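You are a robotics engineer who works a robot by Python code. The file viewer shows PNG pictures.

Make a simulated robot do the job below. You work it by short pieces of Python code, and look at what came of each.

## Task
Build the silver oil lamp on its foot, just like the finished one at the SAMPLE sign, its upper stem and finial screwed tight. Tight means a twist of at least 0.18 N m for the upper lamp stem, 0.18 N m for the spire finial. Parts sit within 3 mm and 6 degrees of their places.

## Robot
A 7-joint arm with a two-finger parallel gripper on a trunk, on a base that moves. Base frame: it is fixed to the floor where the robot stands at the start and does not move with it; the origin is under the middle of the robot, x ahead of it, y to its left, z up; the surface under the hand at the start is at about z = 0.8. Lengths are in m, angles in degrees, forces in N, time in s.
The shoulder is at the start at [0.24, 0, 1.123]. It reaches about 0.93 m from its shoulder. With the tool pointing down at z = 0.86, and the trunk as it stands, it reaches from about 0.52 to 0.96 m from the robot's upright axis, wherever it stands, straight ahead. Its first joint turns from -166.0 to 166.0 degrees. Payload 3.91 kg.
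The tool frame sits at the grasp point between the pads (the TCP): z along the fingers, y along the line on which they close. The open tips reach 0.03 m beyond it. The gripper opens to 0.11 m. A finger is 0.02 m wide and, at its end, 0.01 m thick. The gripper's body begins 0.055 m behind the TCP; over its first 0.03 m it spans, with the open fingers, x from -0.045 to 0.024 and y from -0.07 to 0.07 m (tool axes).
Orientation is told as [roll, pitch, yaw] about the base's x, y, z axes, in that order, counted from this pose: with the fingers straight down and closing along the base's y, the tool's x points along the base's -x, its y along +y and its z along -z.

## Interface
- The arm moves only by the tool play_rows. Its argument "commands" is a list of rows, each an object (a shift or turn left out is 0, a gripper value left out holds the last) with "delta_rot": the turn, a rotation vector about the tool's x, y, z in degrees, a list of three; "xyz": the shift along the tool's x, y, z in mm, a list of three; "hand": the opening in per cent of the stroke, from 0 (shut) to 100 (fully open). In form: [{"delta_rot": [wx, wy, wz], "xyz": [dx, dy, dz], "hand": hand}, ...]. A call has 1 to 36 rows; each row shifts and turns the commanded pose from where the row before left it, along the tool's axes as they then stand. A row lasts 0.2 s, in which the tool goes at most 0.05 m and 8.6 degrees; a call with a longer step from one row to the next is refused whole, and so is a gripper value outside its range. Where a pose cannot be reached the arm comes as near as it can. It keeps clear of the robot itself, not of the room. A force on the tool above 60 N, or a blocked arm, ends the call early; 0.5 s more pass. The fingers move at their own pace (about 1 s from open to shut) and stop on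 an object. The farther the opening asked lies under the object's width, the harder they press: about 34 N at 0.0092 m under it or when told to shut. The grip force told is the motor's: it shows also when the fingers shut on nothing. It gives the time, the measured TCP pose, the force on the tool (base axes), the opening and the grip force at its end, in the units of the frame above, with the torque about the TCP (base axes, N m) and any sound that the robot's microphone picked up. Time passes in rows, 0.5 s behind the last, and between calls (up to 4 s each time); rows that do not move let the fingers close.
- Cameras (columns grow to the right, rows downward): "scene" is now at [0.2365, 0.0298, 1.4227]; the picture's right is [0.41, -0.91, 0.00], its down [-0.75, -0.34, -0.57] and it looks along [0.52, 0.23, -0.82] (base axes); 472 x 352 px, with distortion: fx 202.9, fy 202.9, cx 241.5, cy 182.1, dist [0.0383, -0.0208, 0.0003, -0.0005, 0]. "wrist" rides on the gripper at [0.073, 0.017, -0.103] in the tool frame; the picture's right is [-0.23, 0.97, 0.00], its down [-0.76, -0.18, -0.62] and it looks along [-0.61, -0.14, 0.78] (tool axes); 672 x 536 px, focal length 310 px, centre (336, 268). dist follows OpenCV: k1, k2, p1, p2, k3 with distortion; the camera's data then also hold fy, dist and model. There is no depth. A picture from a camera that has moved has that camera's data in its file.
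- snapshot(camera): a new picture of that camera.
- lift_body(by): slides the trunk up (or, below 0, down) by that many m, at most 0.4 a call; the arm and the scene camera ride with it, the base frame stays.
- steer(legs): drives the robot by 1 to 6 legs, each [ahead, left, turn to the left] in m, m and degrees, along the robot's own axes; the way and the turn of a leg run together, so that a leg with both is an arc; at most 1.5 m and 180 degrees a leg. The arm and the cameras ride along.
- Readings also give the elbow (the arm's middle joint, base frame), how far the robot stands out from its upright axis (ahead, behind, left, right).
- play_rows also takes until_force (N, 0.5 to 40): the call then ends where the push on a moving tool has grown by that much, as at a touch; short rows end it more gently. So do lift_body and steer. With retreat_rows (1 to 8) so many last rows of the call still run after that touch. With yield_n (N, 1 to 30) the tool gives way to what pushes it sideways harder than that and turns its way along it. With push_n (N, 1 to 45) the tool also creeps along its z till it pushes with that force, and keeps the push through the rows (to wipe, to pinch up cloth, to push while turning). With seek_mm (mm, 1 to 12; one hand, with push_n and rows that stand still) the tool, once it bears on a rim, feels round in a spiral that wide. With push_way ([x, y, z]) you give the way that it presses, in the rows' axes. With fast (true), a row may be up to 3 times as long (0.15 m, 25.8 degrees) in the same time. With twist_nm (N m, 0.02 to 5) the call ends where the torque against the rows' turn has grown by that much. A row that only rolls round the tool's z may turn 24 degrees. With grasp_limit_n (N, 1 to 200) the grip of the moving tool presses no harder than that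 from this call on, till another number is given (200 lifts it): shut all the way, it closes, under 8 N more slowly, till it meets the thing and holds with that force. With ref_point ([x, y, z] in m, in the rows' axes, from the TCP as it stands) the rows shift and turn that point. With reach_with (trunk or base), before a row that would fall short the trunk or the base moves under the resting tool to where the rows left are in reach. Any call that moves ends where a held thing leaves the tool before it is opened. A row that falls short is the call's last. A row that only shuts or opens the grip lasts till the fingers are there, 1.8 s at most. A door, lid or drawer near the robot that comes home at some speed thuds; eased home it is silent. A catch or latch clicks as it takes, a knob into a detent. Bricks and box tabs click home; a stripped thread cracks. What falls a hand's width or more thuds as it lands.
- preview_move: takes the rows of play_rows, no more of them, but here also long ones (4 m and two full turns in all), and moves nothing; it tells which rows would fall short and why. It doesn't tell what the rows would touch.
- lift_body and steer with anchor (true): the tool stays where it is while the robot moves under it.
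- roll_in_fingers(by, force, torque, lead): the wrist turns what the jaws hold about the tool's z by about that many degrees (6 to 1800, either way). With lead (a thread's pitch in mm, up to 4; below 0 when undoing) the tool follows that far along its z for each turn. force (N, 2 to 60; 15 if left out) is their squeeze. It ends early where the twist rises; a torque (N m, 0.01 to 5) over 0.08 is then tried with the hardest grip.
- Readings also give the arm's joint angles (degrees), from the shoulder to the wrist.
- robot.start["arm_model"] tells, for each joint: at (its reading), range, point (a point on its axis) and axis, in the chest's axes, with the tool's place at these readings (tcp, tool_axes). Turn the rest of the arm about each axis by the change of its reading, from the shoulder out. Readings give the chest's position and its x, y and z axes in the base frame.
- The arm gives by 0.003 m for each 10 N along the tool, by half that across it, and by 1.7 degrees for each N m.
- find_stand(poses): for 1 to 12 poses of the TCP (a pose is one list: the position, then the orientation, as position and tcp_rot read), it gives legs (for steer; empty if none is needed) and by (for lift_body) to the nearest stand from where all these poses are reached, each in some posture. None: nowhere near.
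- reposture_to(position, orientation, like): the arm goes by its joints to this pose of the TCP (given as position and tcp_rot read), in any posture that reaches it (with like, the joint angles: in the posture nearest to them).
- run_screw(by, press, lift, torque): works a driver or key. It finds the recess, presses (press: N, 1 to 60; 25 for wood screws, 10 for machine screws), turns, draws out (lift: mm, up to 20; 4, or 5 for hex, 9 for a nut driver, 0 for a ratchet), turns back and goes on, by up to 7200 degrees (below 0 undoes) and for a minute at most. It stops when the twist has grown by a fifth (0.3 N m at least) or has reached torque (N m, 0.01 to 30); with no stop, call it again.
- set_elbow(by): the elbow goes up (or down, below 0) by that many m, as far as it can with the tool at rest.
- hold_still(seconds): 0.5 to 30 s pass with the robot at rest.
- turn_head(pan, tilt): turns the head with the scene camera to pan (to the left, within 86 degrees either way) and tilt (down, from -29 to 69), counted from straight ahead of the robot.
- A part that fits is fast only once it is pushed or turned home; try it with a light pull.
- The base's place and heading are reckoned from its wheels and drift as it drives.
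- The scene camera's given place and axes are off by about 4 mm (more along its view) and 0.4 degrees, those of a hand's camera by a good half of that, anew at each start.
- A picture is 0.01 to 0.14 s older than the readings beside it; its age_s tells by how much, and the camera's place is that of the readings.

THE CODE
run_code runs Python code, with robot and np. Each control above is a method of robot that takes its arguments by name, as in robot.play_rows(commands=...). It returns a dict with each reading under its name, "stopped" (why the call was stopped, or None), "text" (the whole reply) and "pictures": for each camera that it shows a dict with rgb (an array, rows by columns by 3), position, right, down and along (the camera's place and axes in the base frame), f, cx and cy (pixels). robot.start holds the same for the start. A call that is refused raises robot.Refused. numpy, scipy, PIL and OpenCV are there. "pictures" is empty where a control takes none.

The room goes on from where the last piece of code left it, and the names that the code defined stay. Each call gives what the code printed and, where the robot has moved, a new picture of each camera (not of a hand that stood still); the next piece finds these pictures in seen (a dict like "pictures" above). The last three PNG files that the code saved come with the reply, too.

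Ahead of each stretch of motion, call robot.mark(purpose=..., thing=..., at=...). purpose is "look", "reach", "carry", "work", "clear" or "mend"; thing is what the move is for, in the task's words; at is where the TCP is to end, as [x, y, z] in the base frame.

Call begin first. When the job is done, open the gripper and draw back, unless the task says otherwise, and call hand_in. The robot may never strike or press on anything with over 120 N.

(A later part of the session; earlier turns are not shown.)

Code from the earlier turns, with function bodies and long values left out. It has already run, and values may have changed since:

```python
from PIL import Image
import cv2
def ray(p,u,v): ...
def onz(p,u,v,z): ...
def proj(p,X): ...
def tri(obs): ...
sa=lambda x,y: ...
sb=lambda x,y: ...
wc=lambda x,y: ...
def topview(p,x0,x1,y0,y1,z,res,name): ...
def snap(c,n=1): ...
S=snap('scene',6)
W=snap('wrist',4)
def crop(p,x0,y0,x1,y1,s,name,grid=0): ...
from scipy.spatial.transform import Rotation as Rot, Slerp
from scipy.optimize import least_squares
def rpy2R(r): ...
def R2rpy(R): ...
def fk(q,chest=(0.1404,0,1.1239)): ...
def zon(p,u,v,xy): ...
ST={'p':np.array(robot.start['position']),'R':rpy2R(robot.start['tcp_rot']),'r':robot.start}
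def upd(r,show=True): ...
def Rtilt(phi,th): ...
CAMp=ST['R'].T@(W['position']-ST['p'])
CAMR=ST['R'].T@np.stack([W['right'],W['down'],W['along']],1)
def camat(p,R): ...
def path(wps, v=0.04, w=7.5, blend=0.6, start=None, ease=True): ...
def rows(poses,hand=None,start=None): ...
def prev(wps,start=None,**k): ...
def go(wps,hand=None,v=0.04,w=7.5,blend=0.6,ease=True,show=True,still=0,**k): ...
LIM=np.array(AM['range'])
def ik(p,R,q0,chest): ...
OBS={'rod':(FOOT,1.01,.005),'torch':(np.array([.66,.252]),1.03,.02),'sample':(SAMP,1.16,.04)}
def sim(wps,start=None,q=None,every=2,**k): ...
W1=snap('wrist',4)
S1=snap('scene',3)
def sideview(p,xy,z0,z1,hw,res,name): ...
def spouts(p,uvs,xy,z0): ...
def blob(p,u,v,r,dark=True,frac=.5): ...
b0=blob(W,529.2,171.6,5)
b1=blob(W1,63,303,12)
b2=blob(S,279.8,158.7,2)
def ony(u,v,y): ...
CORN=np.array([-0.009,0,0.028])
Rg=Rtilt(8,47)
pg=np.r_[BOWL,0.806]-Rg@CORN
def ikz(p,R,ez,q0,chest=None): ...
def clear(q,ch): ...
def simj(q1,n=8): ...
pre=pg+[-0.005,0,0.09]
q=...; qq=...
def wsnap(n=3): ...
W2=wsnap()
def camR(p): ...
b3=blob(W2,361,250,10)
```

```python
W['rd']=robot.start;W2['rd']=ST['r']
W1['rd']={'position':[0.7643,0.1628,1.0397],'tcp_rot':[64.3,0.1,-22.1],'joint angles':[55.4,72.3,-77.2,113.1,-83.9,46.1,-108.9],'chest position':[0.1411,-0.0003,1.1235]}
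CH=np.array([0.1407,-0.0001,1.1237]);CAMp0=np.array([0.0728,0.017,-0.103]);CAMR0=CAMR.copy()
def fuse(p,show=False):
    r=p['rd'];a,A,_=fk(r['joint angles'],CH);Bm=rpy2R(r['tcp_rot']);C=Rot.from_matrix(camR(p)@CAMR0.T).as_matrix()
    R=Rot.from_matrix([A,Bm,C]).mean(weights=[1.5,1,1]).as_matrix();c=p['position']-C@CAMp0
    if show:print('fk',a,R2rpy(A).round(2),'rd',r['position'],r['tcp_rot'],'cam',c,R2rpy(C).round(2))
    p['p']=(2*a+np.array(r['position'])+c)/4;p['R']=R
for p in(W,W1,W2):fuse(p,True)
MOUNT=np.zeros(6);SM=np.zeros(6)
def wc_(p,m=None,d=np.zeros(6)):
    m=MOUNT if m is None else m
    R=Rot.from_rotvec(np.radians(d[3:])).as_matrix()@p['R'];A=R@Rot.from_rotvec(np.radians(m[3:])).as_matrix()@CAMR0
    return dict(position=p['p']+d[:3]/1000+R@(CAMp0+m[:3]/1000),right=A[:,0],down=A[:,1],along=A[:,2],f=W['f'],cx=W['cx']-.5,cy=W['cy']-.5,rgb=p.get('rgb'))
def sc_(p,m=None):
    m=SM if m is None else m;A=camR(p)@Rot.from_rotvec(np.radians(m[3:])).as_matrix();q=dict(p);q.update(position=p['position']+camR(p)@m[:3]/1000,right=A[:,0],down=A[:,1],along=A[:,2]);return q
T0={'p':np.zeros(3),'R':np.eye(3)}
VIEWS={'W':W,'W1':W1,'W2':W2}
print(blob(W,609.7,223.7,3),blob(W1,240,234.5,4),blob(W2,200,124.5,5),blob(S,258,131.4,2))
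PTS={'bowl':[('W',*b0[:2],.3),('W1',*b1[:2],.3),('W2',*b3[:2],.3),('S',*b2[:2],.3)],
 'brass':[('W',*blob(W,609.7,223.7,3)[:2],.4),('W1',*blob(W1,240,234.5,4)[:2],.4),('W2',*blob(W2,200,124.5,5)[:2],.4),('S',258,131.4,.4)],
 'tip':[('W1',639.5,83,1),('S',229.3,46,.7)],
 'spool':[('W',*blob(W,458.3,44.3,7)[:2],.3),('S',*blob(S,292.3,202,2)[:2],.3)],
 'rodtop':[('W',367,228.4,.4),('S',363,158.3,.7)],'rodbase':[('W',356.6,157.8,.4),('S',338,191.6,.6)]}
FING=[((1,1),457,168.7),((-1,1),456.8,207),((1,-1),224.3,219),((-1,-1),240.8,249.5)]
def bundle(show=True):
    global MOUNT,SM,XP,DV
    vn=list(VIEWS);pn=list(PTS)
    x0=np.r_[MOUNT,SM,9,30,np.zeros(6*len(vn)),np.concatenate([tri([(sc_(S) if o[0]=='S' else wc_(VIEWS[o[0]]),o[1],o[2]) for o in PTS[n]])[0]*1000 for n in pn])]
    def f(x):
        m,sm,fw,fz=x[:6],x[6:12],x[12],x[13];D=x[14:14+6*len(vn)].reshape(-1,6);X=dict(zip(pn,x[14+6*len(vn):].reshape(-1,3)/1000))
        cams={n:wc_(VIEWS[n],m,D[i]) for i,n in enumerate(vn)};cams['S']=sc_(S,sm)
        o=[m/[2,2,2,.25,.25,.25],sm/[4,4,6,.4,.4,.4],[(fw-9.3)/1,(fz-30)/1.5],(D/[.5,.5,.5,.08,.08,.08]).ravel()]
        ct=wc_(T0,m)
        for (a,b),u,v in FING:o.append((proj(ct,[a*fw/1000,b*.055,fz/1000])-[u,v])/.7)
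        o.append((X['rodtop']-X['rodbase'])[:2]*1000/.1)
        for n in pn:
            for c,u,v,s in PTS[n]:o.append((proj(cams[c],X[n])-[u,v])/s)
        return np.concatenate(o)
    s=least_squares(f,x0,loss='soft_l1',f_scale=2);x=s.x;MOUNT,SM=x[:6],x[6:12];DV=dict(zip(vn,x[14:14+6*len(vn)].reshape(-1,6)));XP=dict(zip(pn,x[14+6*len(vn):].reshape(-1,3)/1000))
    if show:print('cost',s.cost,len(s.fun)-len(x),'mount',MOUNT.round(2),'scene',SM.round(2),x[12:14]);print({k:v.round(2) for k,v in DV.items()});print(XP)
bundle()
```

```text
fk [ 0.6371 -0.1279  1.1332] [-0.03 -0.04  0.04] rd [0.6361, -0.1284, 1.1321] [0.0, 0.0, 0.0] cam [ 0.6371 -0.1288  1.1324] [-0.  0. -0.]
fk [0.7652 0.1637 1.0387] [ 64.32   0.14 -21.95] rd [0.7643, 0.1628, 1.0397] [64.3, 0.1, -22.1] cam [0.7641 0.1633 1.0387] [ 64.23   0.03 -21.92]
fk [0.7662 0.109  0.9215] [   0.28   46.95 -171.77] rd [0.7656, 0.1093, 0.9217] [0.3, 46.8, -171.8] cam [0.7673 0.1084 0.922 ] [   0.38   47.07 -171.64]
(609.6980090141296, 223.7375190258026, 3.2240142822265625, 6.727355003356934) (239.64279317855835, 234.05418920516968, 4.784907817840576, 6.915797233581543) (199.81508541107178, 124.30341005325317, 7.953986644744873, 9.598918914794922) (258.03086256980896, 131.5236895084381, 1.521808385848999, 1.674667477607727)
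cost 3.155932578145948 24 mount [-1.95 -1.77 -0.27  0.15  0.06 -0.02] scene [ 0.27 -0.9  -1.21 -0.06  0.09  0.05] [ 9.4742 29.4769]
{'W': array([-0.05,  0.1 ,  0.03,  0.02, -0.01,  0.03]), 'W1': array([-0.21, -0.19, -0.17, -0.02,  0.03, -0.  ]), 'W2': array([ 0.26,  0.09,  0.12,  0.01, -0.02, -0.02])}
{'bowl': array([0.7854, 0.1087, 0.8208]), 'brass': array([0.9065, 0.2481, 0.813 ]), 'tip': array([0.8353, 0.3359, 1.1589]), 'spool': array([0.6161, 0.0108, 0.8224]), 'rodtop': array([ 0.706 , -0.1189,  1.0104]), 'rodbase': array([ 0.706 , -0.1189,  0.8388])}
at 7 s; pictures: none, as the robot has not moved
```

```python
def V(n): return wc_(VIEWS[n],None,DV.get(n,np.zeros(6)))
def rings(c,xy,lst,name,s=6,m=15,R=np.eye(3),o=None):
    a=np.linspace(0,2*np.pi,73);U=[]
    for z,r in lst:
        X=np.stack([r*np.cos(a),r*np.sin(a),z+0*a],1)@R.T+(np.r_[xy[:2],0] if o is None else o);U.append(proj(c,X))
    A=np.concatenate(U);x0,y0=np.floor(A.min(0)-m).astype(int);x1,y1=np.ceil(A.max(0)+m).astype(int)
    im=crop(c,x0,y0,x1,y1,s,None,10)
    for uv in U:
        for q in uv[::2]: cv2.circle(im,(int((q[0]-x0+.5)*s),int((q[1]-y0+.5)*s)),1,(255,0,0),-1)
    Image.fromarray(im).save(name)
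BOWL=XP['bowl'][:2];FOOT=XP['rodtop'][:2];OBS['rod']=(FOOT,1.011,.005)
rings(V('W1'),BOWL,[(.8208,.012),(.8208,.0044),(.803,.012),(.812,.052)],'a.png')
def wsnap(name,n=3):
    p=snap('wrist',n);p['rd']=ST['r'];fuse(p);ST['p'],ST['R']=p['p'].copy(),p['R'].copy();ALL[name]=p;print(name,p['p'],R2rpy(p['R']).round(2));return wc_(p)
ALL={}
def upd(r,show=True):
    a,A,_=fk(r['joint angles'],CH if np.linalg.norm(CH-r['chest position'])<.002 else np.array(r['chest position']))
    ST['p']=(1.5*a+np.array(r['position']))/2.5;ST['R']=Rot.from_matrix([A,rpy2R(r['tcp_rot'])]).mean(weights=[1.5,1]).as_matrix();ST['r']=r
    if show: print('\n'.join(l for l in r['text'].split('\n') if not l.startswith(('trunk','robot x','stands','chest axes','head'))))
    return r
ST['p'],ST['R']=W2['p'].copy(),W2['R'].copy()
pg=np.r_[BOWL,0.808]-Rg@CORN
r=go([(pg+[0,0,.03],Rg),(pg,Rg)],hand=34,v=0.016)
c=wsnap('W3');print(pg)
rings(c,BOWL,[(.8208,.012),(.8208,.0044),(.803,.012),(.812,.052)],'b.png',s=4)
```

```text
time_s: 8.7
position: [0.7704, 0.1061, 0.8346]
tcp_rot: [0.0, 46.9, -172.0]
wrist_force: [0.2, 0.2, 0.3]
ft_torque: [0.01, -0.01, -0.01]
finger_gap: 0.0367
grip_force: 0.0
joint angles: [47.3, 84.8, -111.0, 120.3, -154.5, 63.7, 86.4]
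elbow: [0.5081, -0.2393, 1.081]
joints allow a turn about the tool's z of: [120.0, -310.0]
chest position: [0.14, 0.0004, 1.1232]
W3 [0.771  0.1067 0.8346] [   0.06   46.87 -171.91]
[0.7712 0.1067 0.8337]
at 9 s; pictures: scene, wrist, a.png, b.png
```

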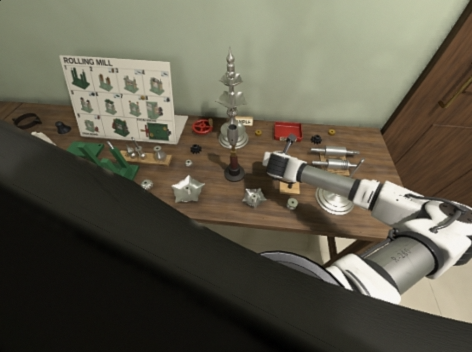

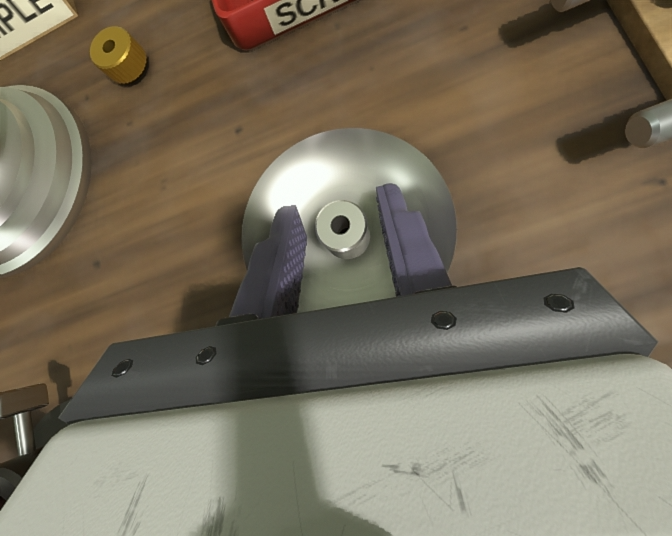

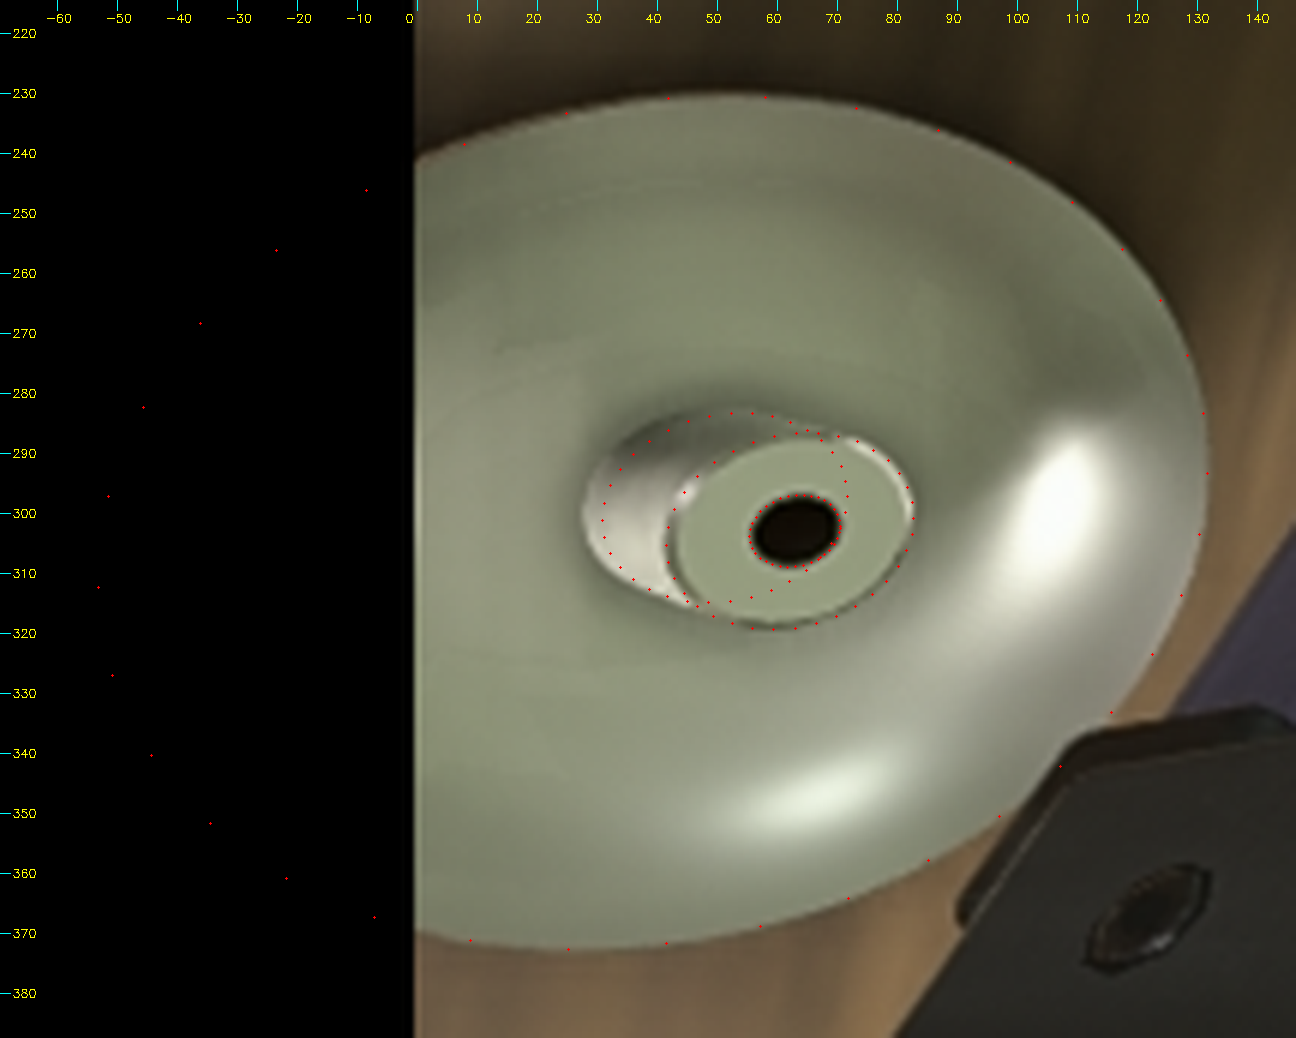

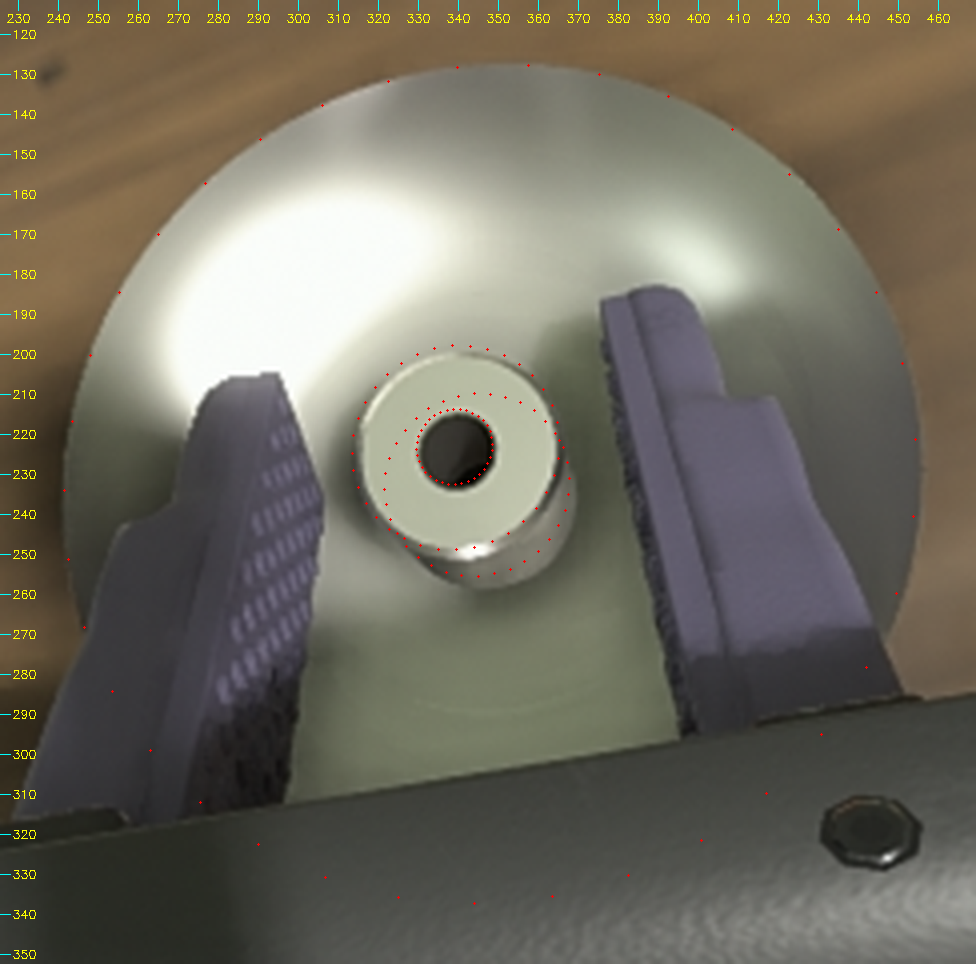

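```python
VIEWS['W3']=ALL['W3'];PTS['bowl'].append(('W3',*blob(c,340,224,16)[:2],.3));PTS['brass'].append(('W3',*blob(c,109,46,9)[:2],.4));bundle()
rs=rows([(ST['p']+[0,0,-.004],Rg)])+[{'hand':0}]
r=upd(robot.play_rows(commands=rs))
c=wsnap('W4');print(blob(c,340,222,16))
rings(c,XP['bowl'],[(.8208,.012),(.8208,.0044),(.798,.012),(.812,.052)],'b.png',s=4)
```

```text
cost 4.616693758697246 28 mount [-1.66 -1.84 -0.36  0.15 -0.03 -0.08] scene [ 0.09 -0.92 -0.07 -0.03  0.16  0.05] [ 9.4896 29.3761]
{'W': array([-0.13,  0.16,  0.02,  0.03,  0.  ,  0.05]), 'W1': array([-0.27, -0.28, -0.26, -0.03,  0.04, -0.02]), 'W2': array([ 0.04, -0.06,  0.29,  0.02, -0.02, -0.01]), 'W3': array([ 0.36,  0.17, -0.06, -0.01,  0.01,  0.  ])}
{'bowl': array([0.7847, 0.1084, 0.8223]), 'brass': array([0.9029, 0.2452, 0.8175]), 'tip': array([0.8349, 0.3352, 1.1587]), 'spool': array([0.616 , 0.0106, 0.8236]), 'rodtop': array([ 0.7058, -0.1187,  1.0109]), 'rodbase': array([ 0.7058, -0.1187,  0.8401])}
time_s: 9.6
position: [0.7716, 0.1074, 0.8319]
tcp_rot: [0.0, 47.5, -172.2]
wrist_force: [0.1, -0.5, 4.4]
ft_torque: [-0.06, -0.07, -0.02]
finger_gap: 0.0231
grip_force: 33.6
joint angles: [47.5, 84.2, -111.4, 120.4, -156.0, 63.8, 86.9]
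elbow: [0.5039, -0.2423, 1.0766]
joints allow a turn about the tool's z of: [120.0, -310.0]
chest position: [0.1397, 0.0003, 1.1233]
W4 [0.7714 0.1067 0.832 ] [   0.     47.53 -172.06]
(337.6938076019287, 222.87772750854492, 18.630558013916016, 19.700061798095703)
at 10 s; pictures: scene, wrist, b.png
```

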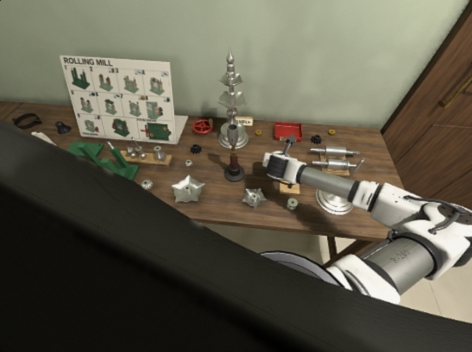

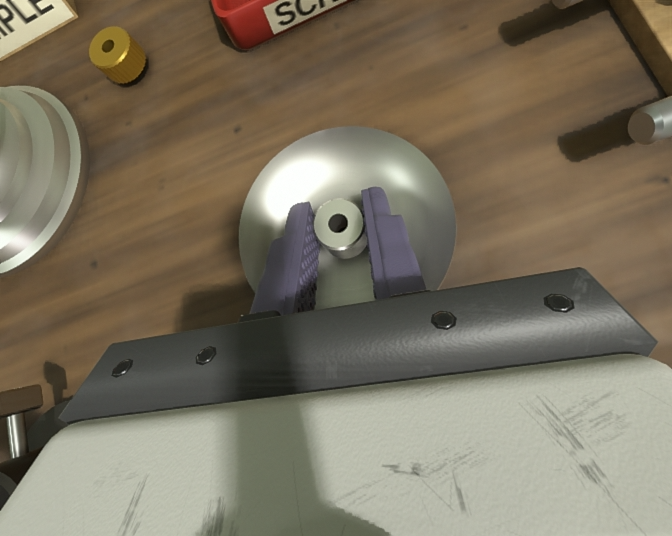

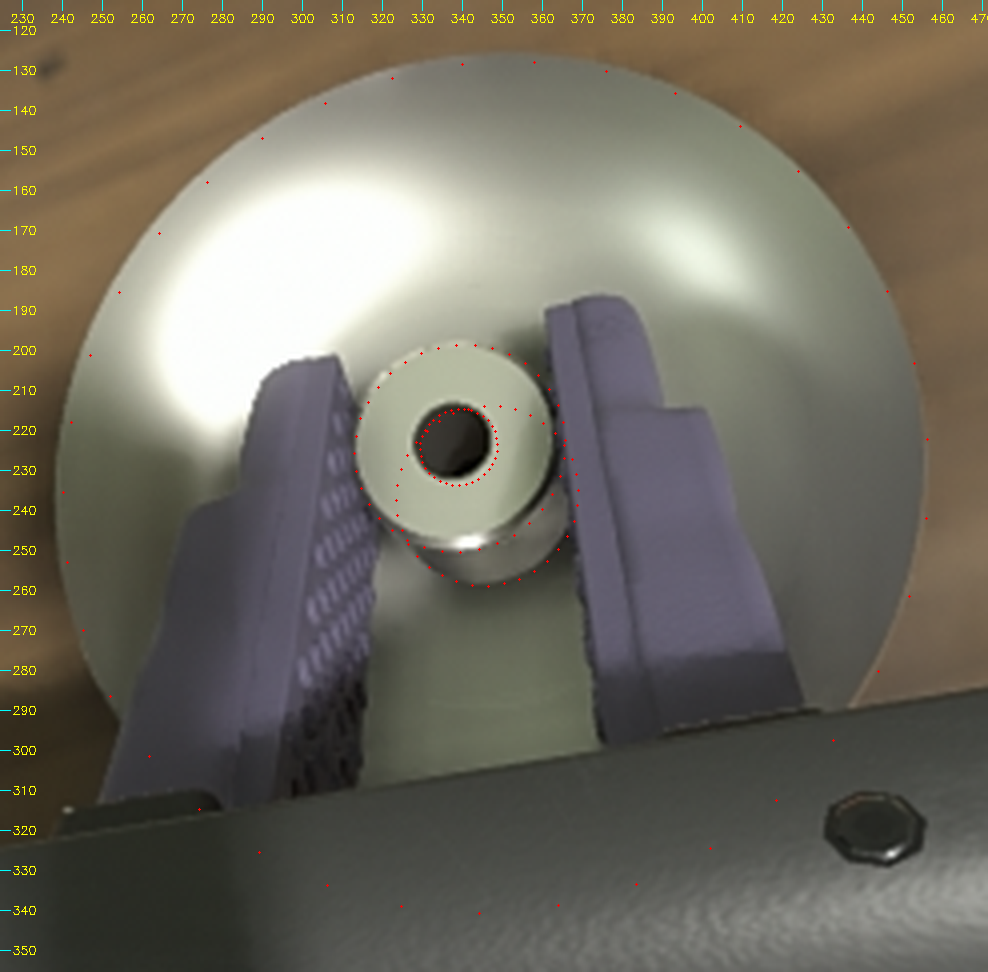

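```python
uvh=blob(c,338,223,16);top=onz(c,*uvh[:2],.8225)
G={'top':ST['R'].T@(top-ST['p']),'ax':ST['R'].T@np.array([0,0,1.]),'h':.0275};print(G)
Rc=Rtilt(5,47.5)
def at(xy,zb,R): return np.r_[xy[:2],zb]-R@(G['top']-G['ax']*G['h'])
robot.mark(purpose='carry',thing='drip bowl',at=at(FOOT,.84,Rc).tolist())
wp=[(ST['p']+[0,0,.05],None),(at([.745,.04],1.0,Rc),Rc),(at(FOOT+[0,.078],1.028,Rc),Rc)]
sim(wp+[(at(FOOT,1.028,Rc),Rc),(at(FOOT,.84,Rc),Rc)]);prev(wp+[(at(FOOT,1.028,Rc),Rc),(at(FOOT,.84,Rc),Rc)]);
```

```text
{'top': array([ 0.0022, -0.0002,  0.0166]), 'ax': array([ 0.7377,  0.    , -0.6752]), 'h': 0.0275}
0 [0.771 0.107 0.846] [  48.   86. -110.  121. -154.   64.   86.] e0.0 elb [ 0.51 -0.24  1.08] {'rod': 0.084, 'torch': 0.056, 'sample': 0.127}
2 [0.763 0.093 0.913] [  51.   92. -103.  126. -145.   66.   84.] e0.0 elb [ 0.49 -0.26  1.13] {'rod': 0.104, 'torch': 0.067, 'sample': 0.142}
4 [0.746 0.064 0.98 ] [  58.   98.  -95.  132. -134.   67.   81.] e0.0 elb [ 0.46 -0.28  1.17] {'rod': 0.089, 'torch': 0.091, 'sample': 0.175}
6 [0.726 0.027 1.038] [  67.  103.  -85.  135. -124.   67.   76.] e0.0 elb [ 0.41 -0.31  1.21] {'rod': 0.08, 'torch': 0.136, 'sample': 0.217}
8 [ 0.698 -0.037  1.061] [  81.  103.  -80.  139. -116.   62.   66.] e0.0 elb [ 0.33 -0.34  1.21] {'rod': 0.028, 'torch': 0.202, 'sample': 0.287}
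10 [ 0.692 -0.106  1.06 ] [  91.  100.  -80.  136. -111.   56.   52.] e0.0 elb [ 0.27 -0.35  1.19] {'rod': 0.022, 'torch': 0.268, 'sample': 0.353}
12 [ 0.692 -0.12   0.999] [  92.   94.  -89.  137. -122.   53.   52.] e0.0 elb [ 0.26 -0.36  1.15] {'rod': -0.016, 'torch': 0.277, 'sample': 0.367}
14 [ 0.692 -0.12   0.923] [  92.   86. -100.  136. -136.   52.   54.] e0.0 elb [ 0.26 -0.36  1.09] {'rod': -0.016, 'torch': 0.276, 'sample': 0.367}
16 [ 0.692 -0.12   0.877] [  92.   81. -106.  134. -144.   50.   53.] e0.0 elb [ 0.26 -0.36  1.06] {'rod': -0.016, 'torch': 0.276, 'sample': 0.367}
17 every row is in reach
at 10 s; pictures: scene, wrist
```

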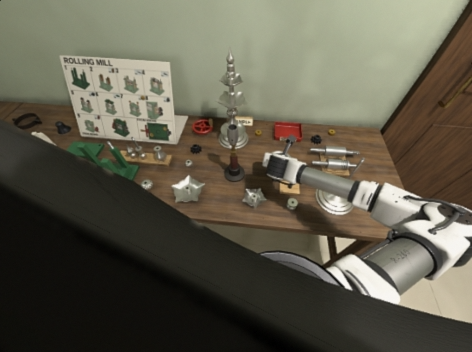

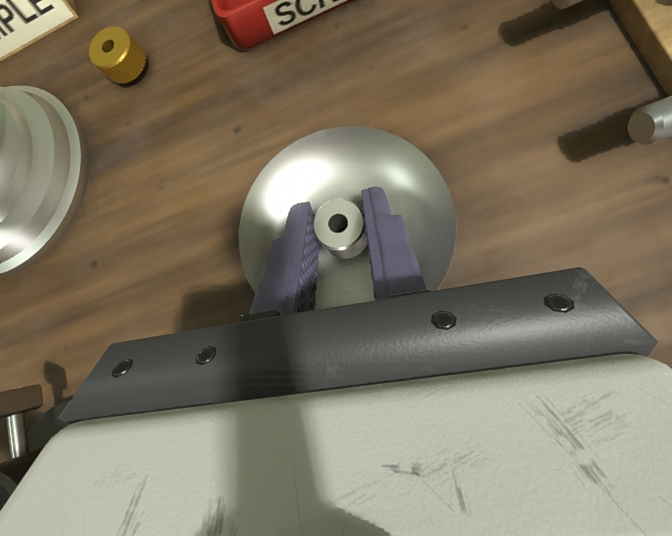

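```python
wp=[(ST['p']+[0,0,.05],None),(at([.745,.04],1.0,Rc),Rc),(at(FOOT+[0,.072],1.024,Rc),Rc)]
r=go(wp,still=1)
c=wsnap('W5');print(wp[-1][0],blob(c,338,223,16))
uv=proj(c,XP['rodtop']);print(uv,proj(c,XP['rodbase']))
rings(c,FOOT,[(1.0109,.003),(.8401,.0145)],'a.png',s=8,m=25)
```

```text
time_s: 12.1
position: [0.6932, -0.0479, 1.0583]
tcp_rot: [-0.3, 47.1, -175.3]
wrist_force: [0.1, 0.0, -1.5]
ft_torque: [0.0, 0.05, 0.01]
finger_gap: 0.0231
grip_force: 34.3
joint angles: [83.3, 103.8, -80.3, 138.8, -114.9, 59.3, 64.4]
elbow: [0.3182, -0.3413, 1.2143]
joints allow a turn about the tool's z of: [150.0, -40.0]
chest position: [0.1401, 0.0004, 1.1231]
W5 [ 0.6937 -0.0487  1.0594] [  -0.39   47.07 -175.27]
[ 0.6923 -0.0483  1.061 ] (337.70909881591797, 222.8355655670166, 19.03360366821289, 20.047025680541992)
[482.8449 229.9738] [436.1084 269.7329]
at 12 s; pictures: scene, wrist, a.png
```

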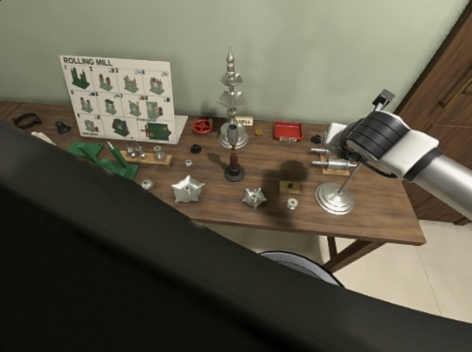

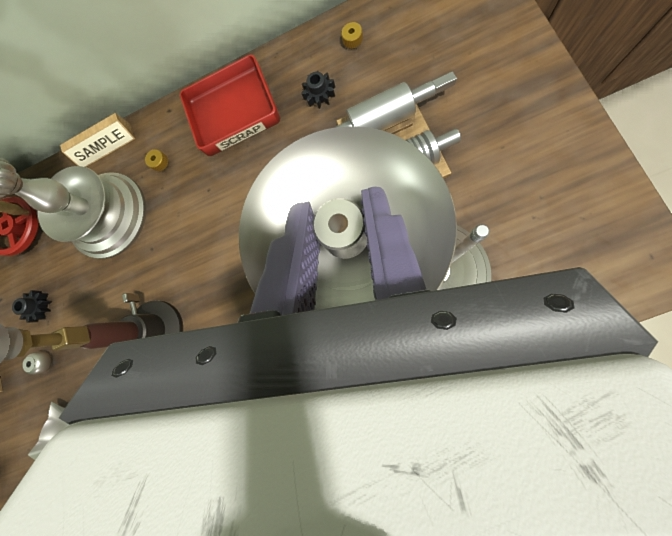

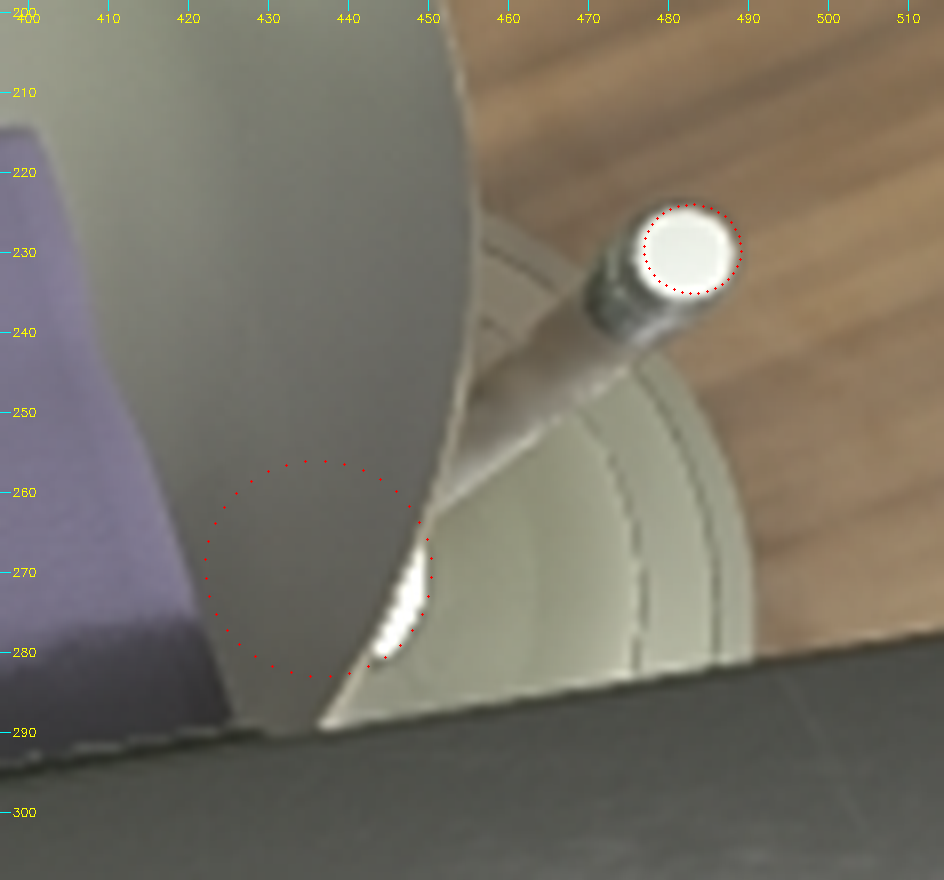

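```python
VIEWS['W5']=ALL['W5'];PTS['rodtop'].append(('W5',*blob(c,482,230,9,dark=False)[:2],.3));PTS['brass'].append(('W5',*blob(c,154,158,4)[:2],.4));bundle()
FOOT=XP['rodtop'][:2];d=DV['W5'];ST['p']=ALL['W5']['p']+d[:3]/1000;ST['R']=Rot.from_rotvec(np.radians(d[3:])).as_matrix()@ALL['W5']['R']
def play(rs,show=True,free=True,**k):
    # ST holds the commanded pose; it is pulled toward the measured one only in free air or after a stop
    p,R=ST['p'].copy(),ST['R'].copy()
    for d in rs: p=p+R@np.array(d.get('xyz',[0,0,0]))/1000;R=R@Rot.from_rotvec(d.get('delta_rot',[0,0,0]),degrees=True).as_matrix()
    r=robot.play_rows(commands=rs,**k);upd(r,show);ST['mp'],ST['mR']=ST['p'].copy(),ST['R'].copy()
    if show:print('meas-cmd mm',((ST['p']-p)*1000).round(1),Rot.from_matrix(ST['R']@R.T).as_rotvec(degrees=True).round(2))
    if not r['stopped'] and not any(a in k for a in('push_n','yield_n')) and np.linalg.norm(ST['p']-p)<.004:
        g=.35 if (free and np.linalg.norm(r['wrist_force'])<3) else 0
        ST['p']=p+g*(ST['p']-p);ST['R']=Rot.from_matrix([R,ST['R']]).mean(weights=[1-g,g+1e-9]).as_matrix()
    return r
def go(wps,hand=None,v=0.04,w=7.5,blend=0.6,ease=True,show=True,still=0,pre=[],post=[],**k):
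    rs=pre+rows(path(wps,v,w,blend,ease=ease),hand)+post+[{'xyz':[0,0,0]}]*still
    for i in range(0,len(rs),36):
        r=play(rs[i:i+36],show and i+36>=len(rs),**k)
        if r['stopped']:print('STOP',r['stopped']);break
    return r
def wsnap(name,n=3):
    p=snap('wrist',n);p['rd']=ST['r'];fuse(p);ALL[name]=p;print(name,p['p'],R2rpy(p['R']).round(2));return wc_(p)
r=go([(at(FOOT,1.021,Rc),Rc),(at(FOOT,1.015,Rc),Rc)],v=.025,still=2)
r=go([(at(FOOT,.98,Rc),Rc)],v=.004,ease=False,until_force=3)
c=wsnap('W6');crop(c,280,170,400,290,7,'a.png',10);
```

```text
cost 4.743786320642766 32 mount [-1.63 -1.8  -0.26  0.16 -0.04 -0.07] scene [ 0.07 -0.85  0.25 -0.02  0.16  0.06] [ 9.4927 29.4732]
{'W': array([-0.16,  0.24, -0.03,  0.03,  0.  ,  0.04]), 'W1': array([-0.26, -0.29, -0.26, -0.03,  0.04, -0.02]), 'W2': array([ 0.02, -0.03,  0.29,  0.02, -0.02, -0.01]), 'W3': array([ 0.32,  0.2 , -0.06, -0.01,  0.01, -0.  ]), 'W5': array([ 0.08, -0.12,  0.06, -0.  , -0.  ,  0.  ])}
{'bowl': array([0.7847, 0.1084, 0.8222]), 'brass': array([0.9029, 0.2452, 0.8174]), 'tip': array([0.8348, 0.3351, 1.1586]), 'spool': array([0.616 , 0.0107, 0.8235]), 'rodtop': array([ 0.7059, -0.1186,  1.0106]), 'rodbase': array([ 0.7059, -0.1186,  0.8398])}
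time_s: 13.6
position: [0.6893, -0.1198, 1.0506]
tcp_rot: [0.0, 47.7, -174.9]
wrist_force: [1.3, 0.2, -1.0]
mean force: [0.66, -0.42, -1.65]
ft_torque: [0.02, 0.01, -0.01]
finger_gap: 0.0231
grip_force: 34.1
joint angles: [93.6, 101.0, -82.2, 136.3, -112.1, 52.3, 51.3]
elbow: [0.2512, -0.3553, 1.1969]
joints allow a turn about the tool's z of: [160.0, -50.0]
chest position: [0.1402, -0.0016, 1.1246]
meas-cmd mm [-2.2  0.1 -1.4] [ 0.   -0.19  0.02]
time_s: 15.1
position: [0.6914, -0.1198, 1.0422]
tcp_rot: [0.0, 47.7, -174.9]
wrist_force: [0.5, -0.1, -0.7]
ft_torque: [-0.02, -0.02, 0.0]
finger_gap: 0.0231
grip_force: 34.3
joint angles: [93.3, 99.9, -83.6, 136.5, -114.2, 52.2, 51.7]
elbow: [0.252, -0.3542, 1.1894]
joints allow a turn about the tool's z of: [160.0, -50.0]
chest position: [0.1403, -0.0016, 1.1246]
stopped in row 5: the force on the tool changed by as much as was asked; the commanded pose now lies on the row's line, as far along as the tool got
meas-cmd mm [-0.7  0.3 24.5] [-0.01 -0.27  0.1 ]
STOP stopped in row 5: the force on the tool changed by as much as was asked; the commanded pose now lies on the row's line, as far along as the tool got
W6 [ 0.6914 -0.1198  1.0415] [   0.11   47.79 -174.8 ]
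at 15 s; pictures: scene, wrist, a.png
```

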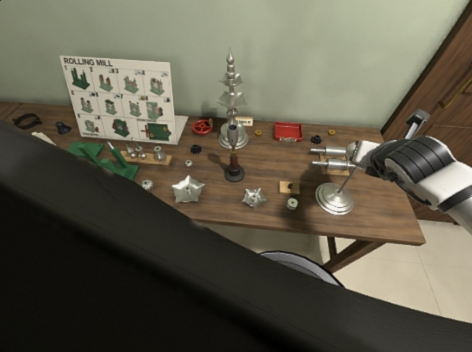

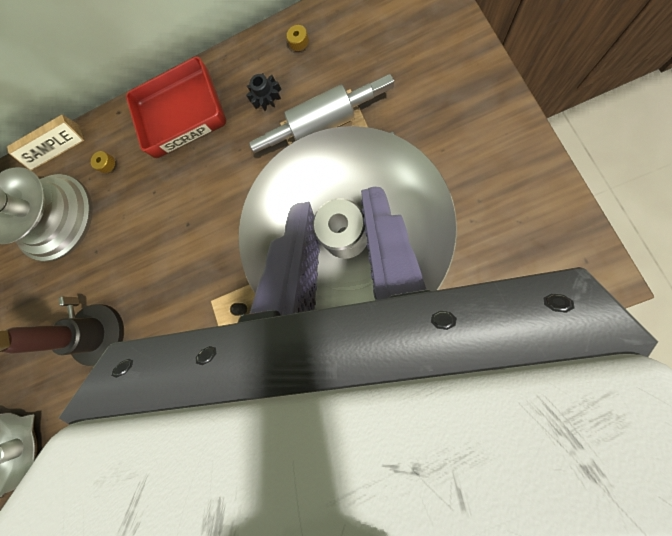

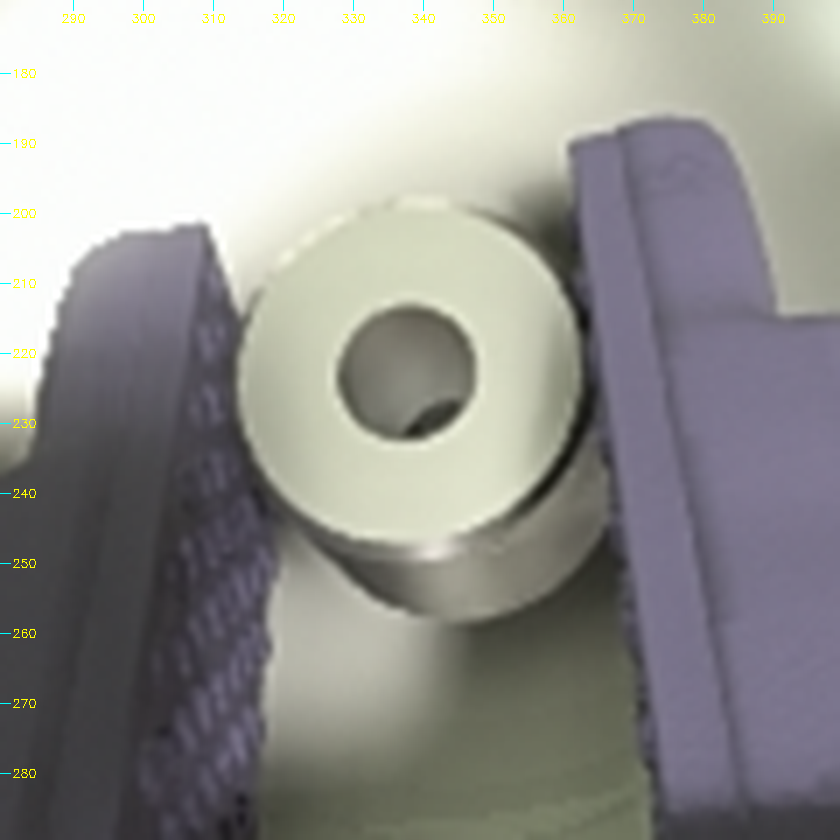

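```python
r=go([(ST['p']+[0.0004,0,-.04],None)],v=.005,ease=False,until_force=6)
c=wsnap('W7');crop(c,280,150,400,270,7,'a.png',10);print(proj(c,XP['rodtop']))
```

```text
time_s: 16.0
position: [0.6912, -0.1192, 1.0402]
tcp_rot: [0.1, 47.8, -174.9]
wrist_force: [3.4, 0.6, -0.6]
ft_torque: [-0.02, -0.09, -0.03]
finger_gap: 0.0231
grip_force: 34.0
joint angles: [93.3, 99.7, -83.7, 136.6, -114.6, 52.4, 51.8]
elbow: [0.2549, -0.3569, 1.1853]
joints allow a turn about the tool's z of: [160.0, -50.0]
chest position: [0.1406, -0.0017, 1.1245]
stopped in row 2: the force on the tool changed by as much as was asked; the commanded pose now lies on the row's line, as far along as the tool got
meas-cmd mm [-0.6  0.  38.6] [-0.11 -0.07 -0.08]
STOP stopped in row 2: the force on the tool changed by as much as was asked; the commanded pose now lies on the row's line, as far along as the tool got
W7 [ 0.6916 -0.1198  1.0403] [   0.23   47.83 -174.81]
[344.3839 233.2283]
at 16 s; pictures: scene, wrist, a.png
```

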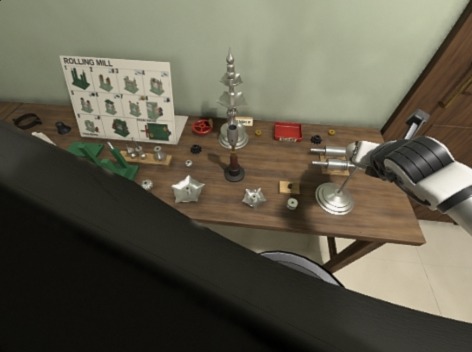

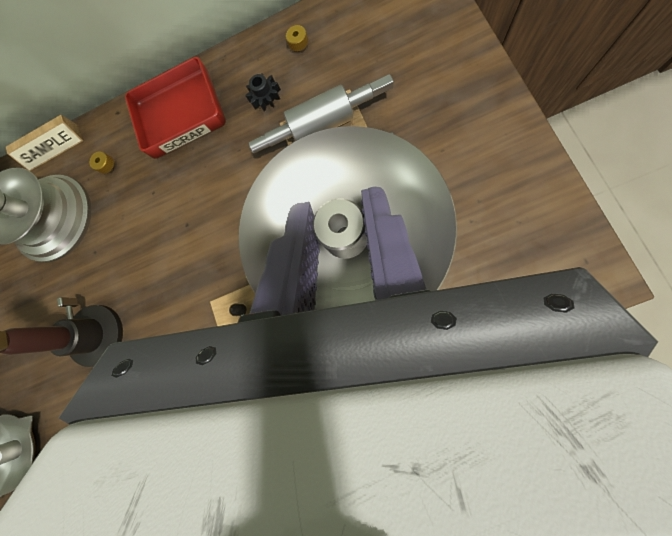

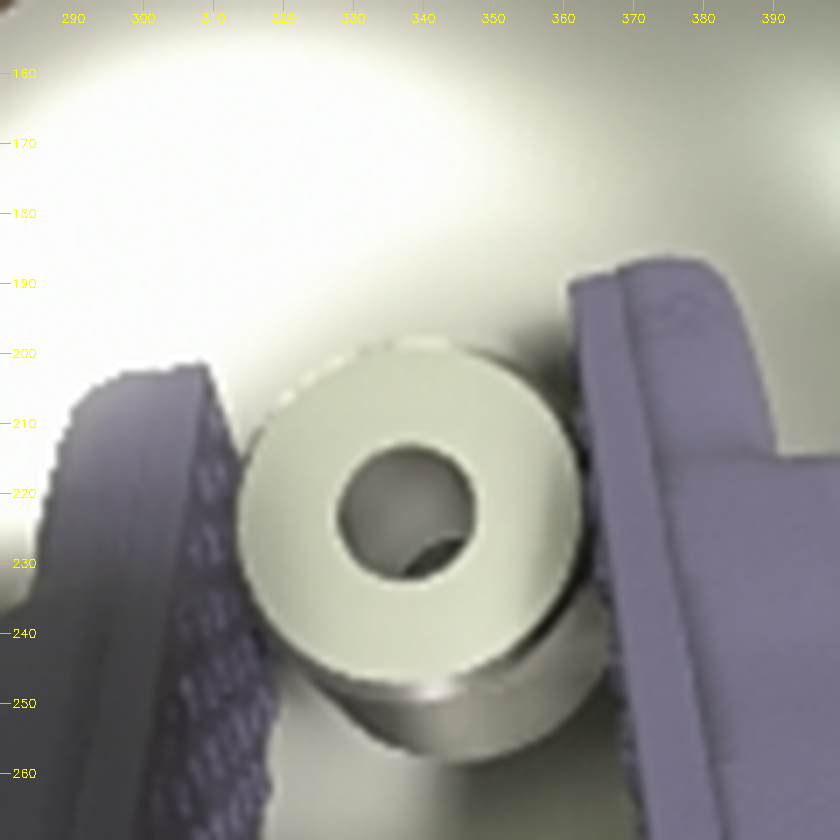

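```python
p=ST['p'].copy()
r=play(rows([(p+[.0013,.0001,0],ST['R'])]+[(p+[.0014,.0001,-.005*i],ST['R']) for i in range(1,9)]),until_force=8)
c=wsnap('W8');crop(c,280,150,400,270,7,'a.png',10);print(proj(c,XP['rodtop']))
```

```text
time_s: 18.2
position: [0.6928, -0.1194, 1.0013]
tcp_rot: [0.0, 47.7, -174.9]
wrist_force: [0.8, -0.4, -1.3]
ft_torque: [0.01, 0.03, 0.02]
finger_gap: 0.0231
grip_force: 33.9
joint angles: [92.4, 95.7, -89.5, 136.9, -122.3, 52.1, 53.4]
elbow: [0.2591, -0.3575, 1.1592]
joints allow a turn about the tool's z of: [170.0, -50.0]
chest position: [0.1404, -0.0017, 1.1245]
meas-cmd mm [ 0.4 -0.4  0.6] [0.07 0.15 0.01]
W8 [ 0.693  -0.1199  1.0008] [   0.11   47.71 -174.86]
[329.7899 210.9577]
at 18 s; pictures: scene, wrist, a.png
```

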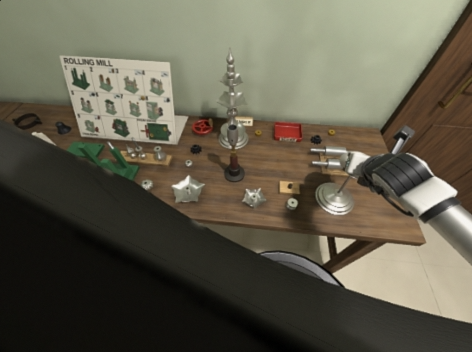

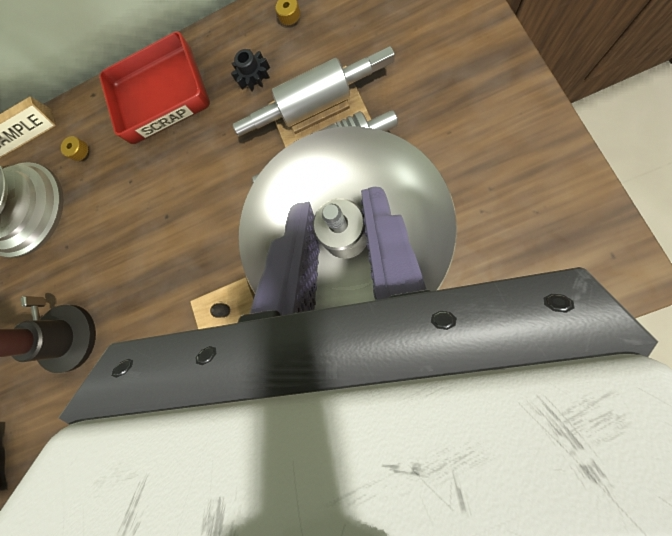

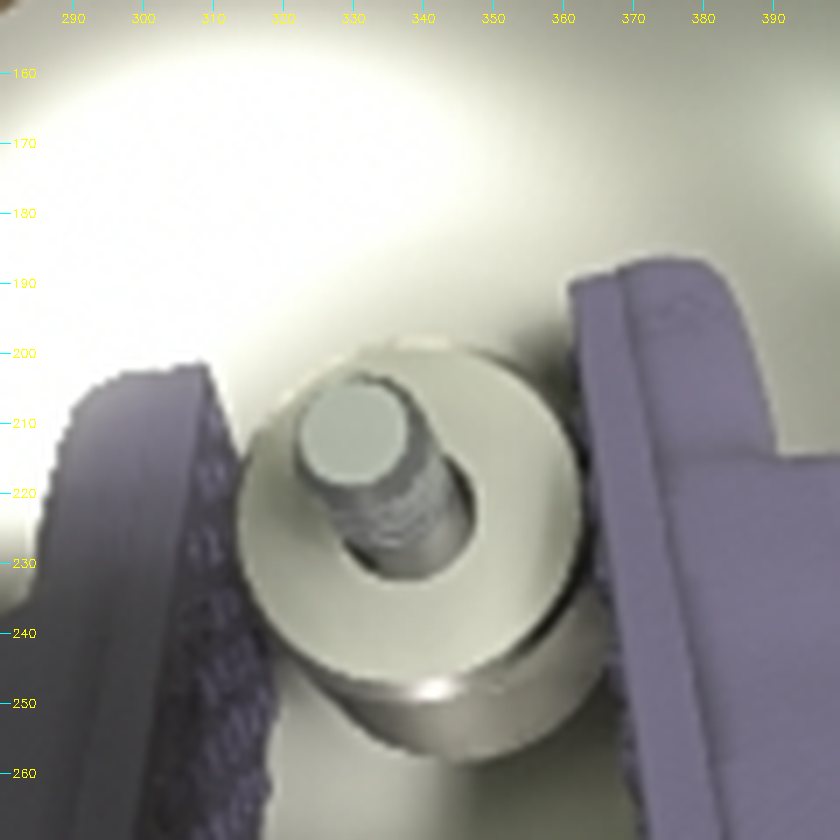

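```python
VIEWS['W8']=ALL['W8'];PTS['rodtop'].append(('W8',330,211.2,.3))
p=ST['p'].copy();zs=at(FOOT,.84,Rc)[2]
r=go([([p[0],p[1],zs+.008],None)],v=.014)
r=go([([p[0],p[1],zs-.005],None)],v=.003,ease=False,until_force=5)
c=wsnap('W9');print(zs)
```

```text
time_s: 20.6
position: [0.692, -0.1185, 0.8849]
tcp_rot: [0.0, 47.7, -174.9]
wrist_force: [0.9, -1.3, -1.2]
ft_torque: [0.0, 0.02, -0.03]
finger_gap: 0.0231
grip_force: 34.1
joint angles: [91.8, 83.6, -105.8, 134.5, -143.6, 49.9, 55.6]
elbow: [0.2633, -0.3617, 1.0743]
joints allow a turn about the tool's z of: [180.0, -270.0]
chest position: [0.1399, -0.0005, 1.1234]
meas-cmd mm [-0.6  1.  -0.1] [0.08 0.12 0.05]
time_s: 21.9
position: [0.6915, -0.1209, 0.8721]
tcp_rot: [0.0, 47.7, -174.9]
wrist_force: [0.5, 0.8, -0.1]
ft_torque: [0.01, 0.04, -0.02]
finger_gap: 0.0231
grip_force: 34.1
joint angles: [92.0, 82.1, -107.4, 133.6, -145.6, 49.4, 55.2]
elbow: [0.2611, -0.3544, 1.0624]
joints allow a turn about the tool's z of: [180.0, -270.0]
chest position: [0.1398, -0.0004, 1.1234]
meas-cmd mm [-0.6 -1.1 -0.1] [-0.02  0.07  0.01]
W9 [ 0.6924 -0.1205  0.8717] [   0.15   47.7  -174.84]
0.8770445526530922
at 22 s; pictures: scene, wrist
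```

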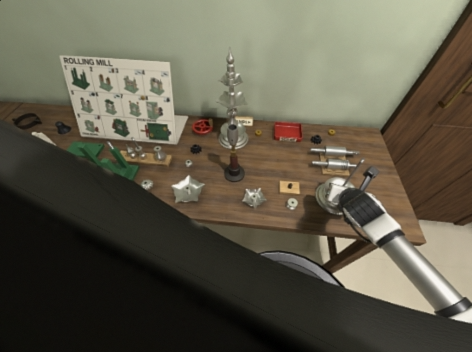

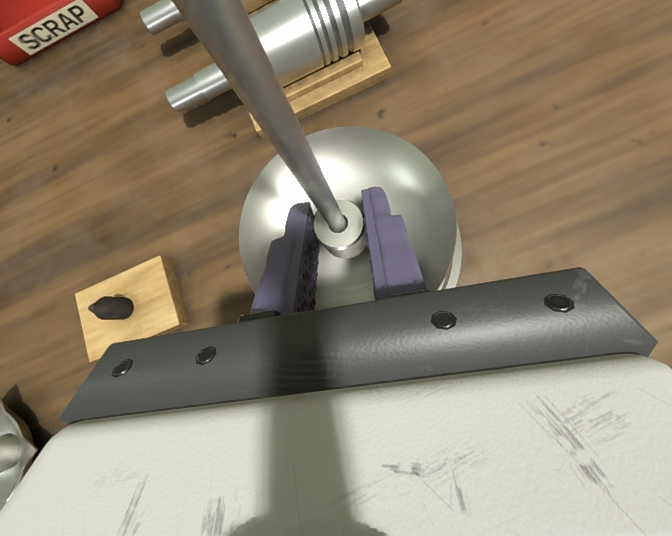

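```python
r=go([(ST['p']+[0,0.0003,-.006],None)],v=.002,ease=False,until_force=4)
print((ST['mp']+ST['mR']@G['top']))
```

```text
time_s: 22.9
position: [0.6912, -0.121, 0.8721]
tcp_rot: [0.0, 47.7, -174.9]
wrist_force: [-0.4, 0.3, 0.1]
ft_torque: [0.03, -0.01, -0.01]
finger_gap: 0.0231
grip_force: 33.8
joint angles: [92.0, 82.0, -107.3, 133.6, -145.5, 49.4, 55.1]
elbow: [0.2611, -0.3544, 1.0624]
joints allow a turn about the tool's z of: [180.0, -270.0]
chest position: [0.1397, -0.0004, 1.1234]
stopped in row 3: the force on the tool changed by as much as was asked; the commanded pose now lies on the row's line, as far along as the tool got
meas-cmd mm [-0.4 -0.8  6.2] [0.04 0.02 0.03]
STOP stopped in row 3: the force on the tool changed by as much as was asked; the commanded pose now lies on the row's line, as far along as the tool got
[ 0.706  -0.1192  0.8627]
at 23 s; pictures: scene, wrist
```

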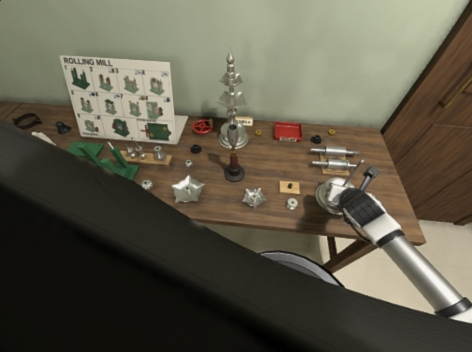

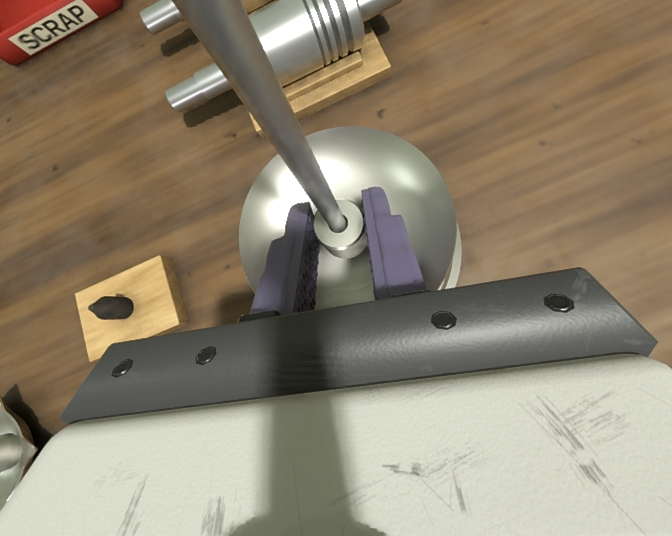

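```python
bundle(False);print(XP)
SAMP=XP['tip'][:2]
sideview(V('W1'),SAMP,.82,1.02,.07,.00016,'a.png')
Sc=sc_(S)
for z in(.865,.875,.885):print('vase top',onz(Sc,157,148,z))
print('vase base',onz(Sc,160.5,158.5,.812),'belly',onz(Sc,159.8,155.3,.835))
print('knop',onz(Sc,145,182.3,.833),'bead',onz(Sc,188,161.5,.821),'big',onz(Sc,186.8,187.5,.838),'small',onz(Sc,253.7,196,.825))
print('stem',onz(Sc,138,147.7,.86),onz(Sc,132.3,138,.915),'finial',onz(Sc,126,143.5,.878))
print('poster corner',onz(Sc,176.5,143.5,.8),'green',onz(Sc,139,165,.81),onz(Sc,132,179,.81),onz(Sc,124,168,.81),onz(Sc,108,141.5,.93))
sideview(V('W5'),SAMP,.78,1.0,.08,.0003,'b.png');
```

```text
{'bowl': array([0.7848, 0.1084, 0.8221]), 'brass': array([0.903 , 0.2453, 0.8174]), 'tip': array([0.8348, 0.3351, 1.1586]), 'spool': array([0.616 , 0.0107, 0.8234]), 'rodtop': array([ 0.7059, -0.1186,  1.0104]), 'rodbase': array([ 0.7059, -0.1186,  0.8396])}
vase top [0.6074 0.5425 0.865 ]
vase top [0.6007 0.5334 0.875 ]
vase top [0.5941 0.5242 0.885 ]
vase base [0.6012 0.543  0.812 ] belly [0.5999 0.5362 0.835 ]
knop [0.4754 0.5063 0.833 ] bead [0.6266 0.4298 0.821 ] big [0.5137 0.3583 0.838 ] small [0.5835 0.1374 0.825 ]
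stem [0.5826 0.6129 0.86  ] [0.5785 0.6058 0.915 ] finial [0.5705 0.6487 0.878 ]
poster corner [0.7065 0.5435 0.8   ] green [0.541  0.5992 0.81  ] [0.4773 0.5777 0.81  ] [0.506  0.6408 0.81  ] [0.5214 0.6508 0.93  ]
at 23 s; pictures: a.png, b.png
```

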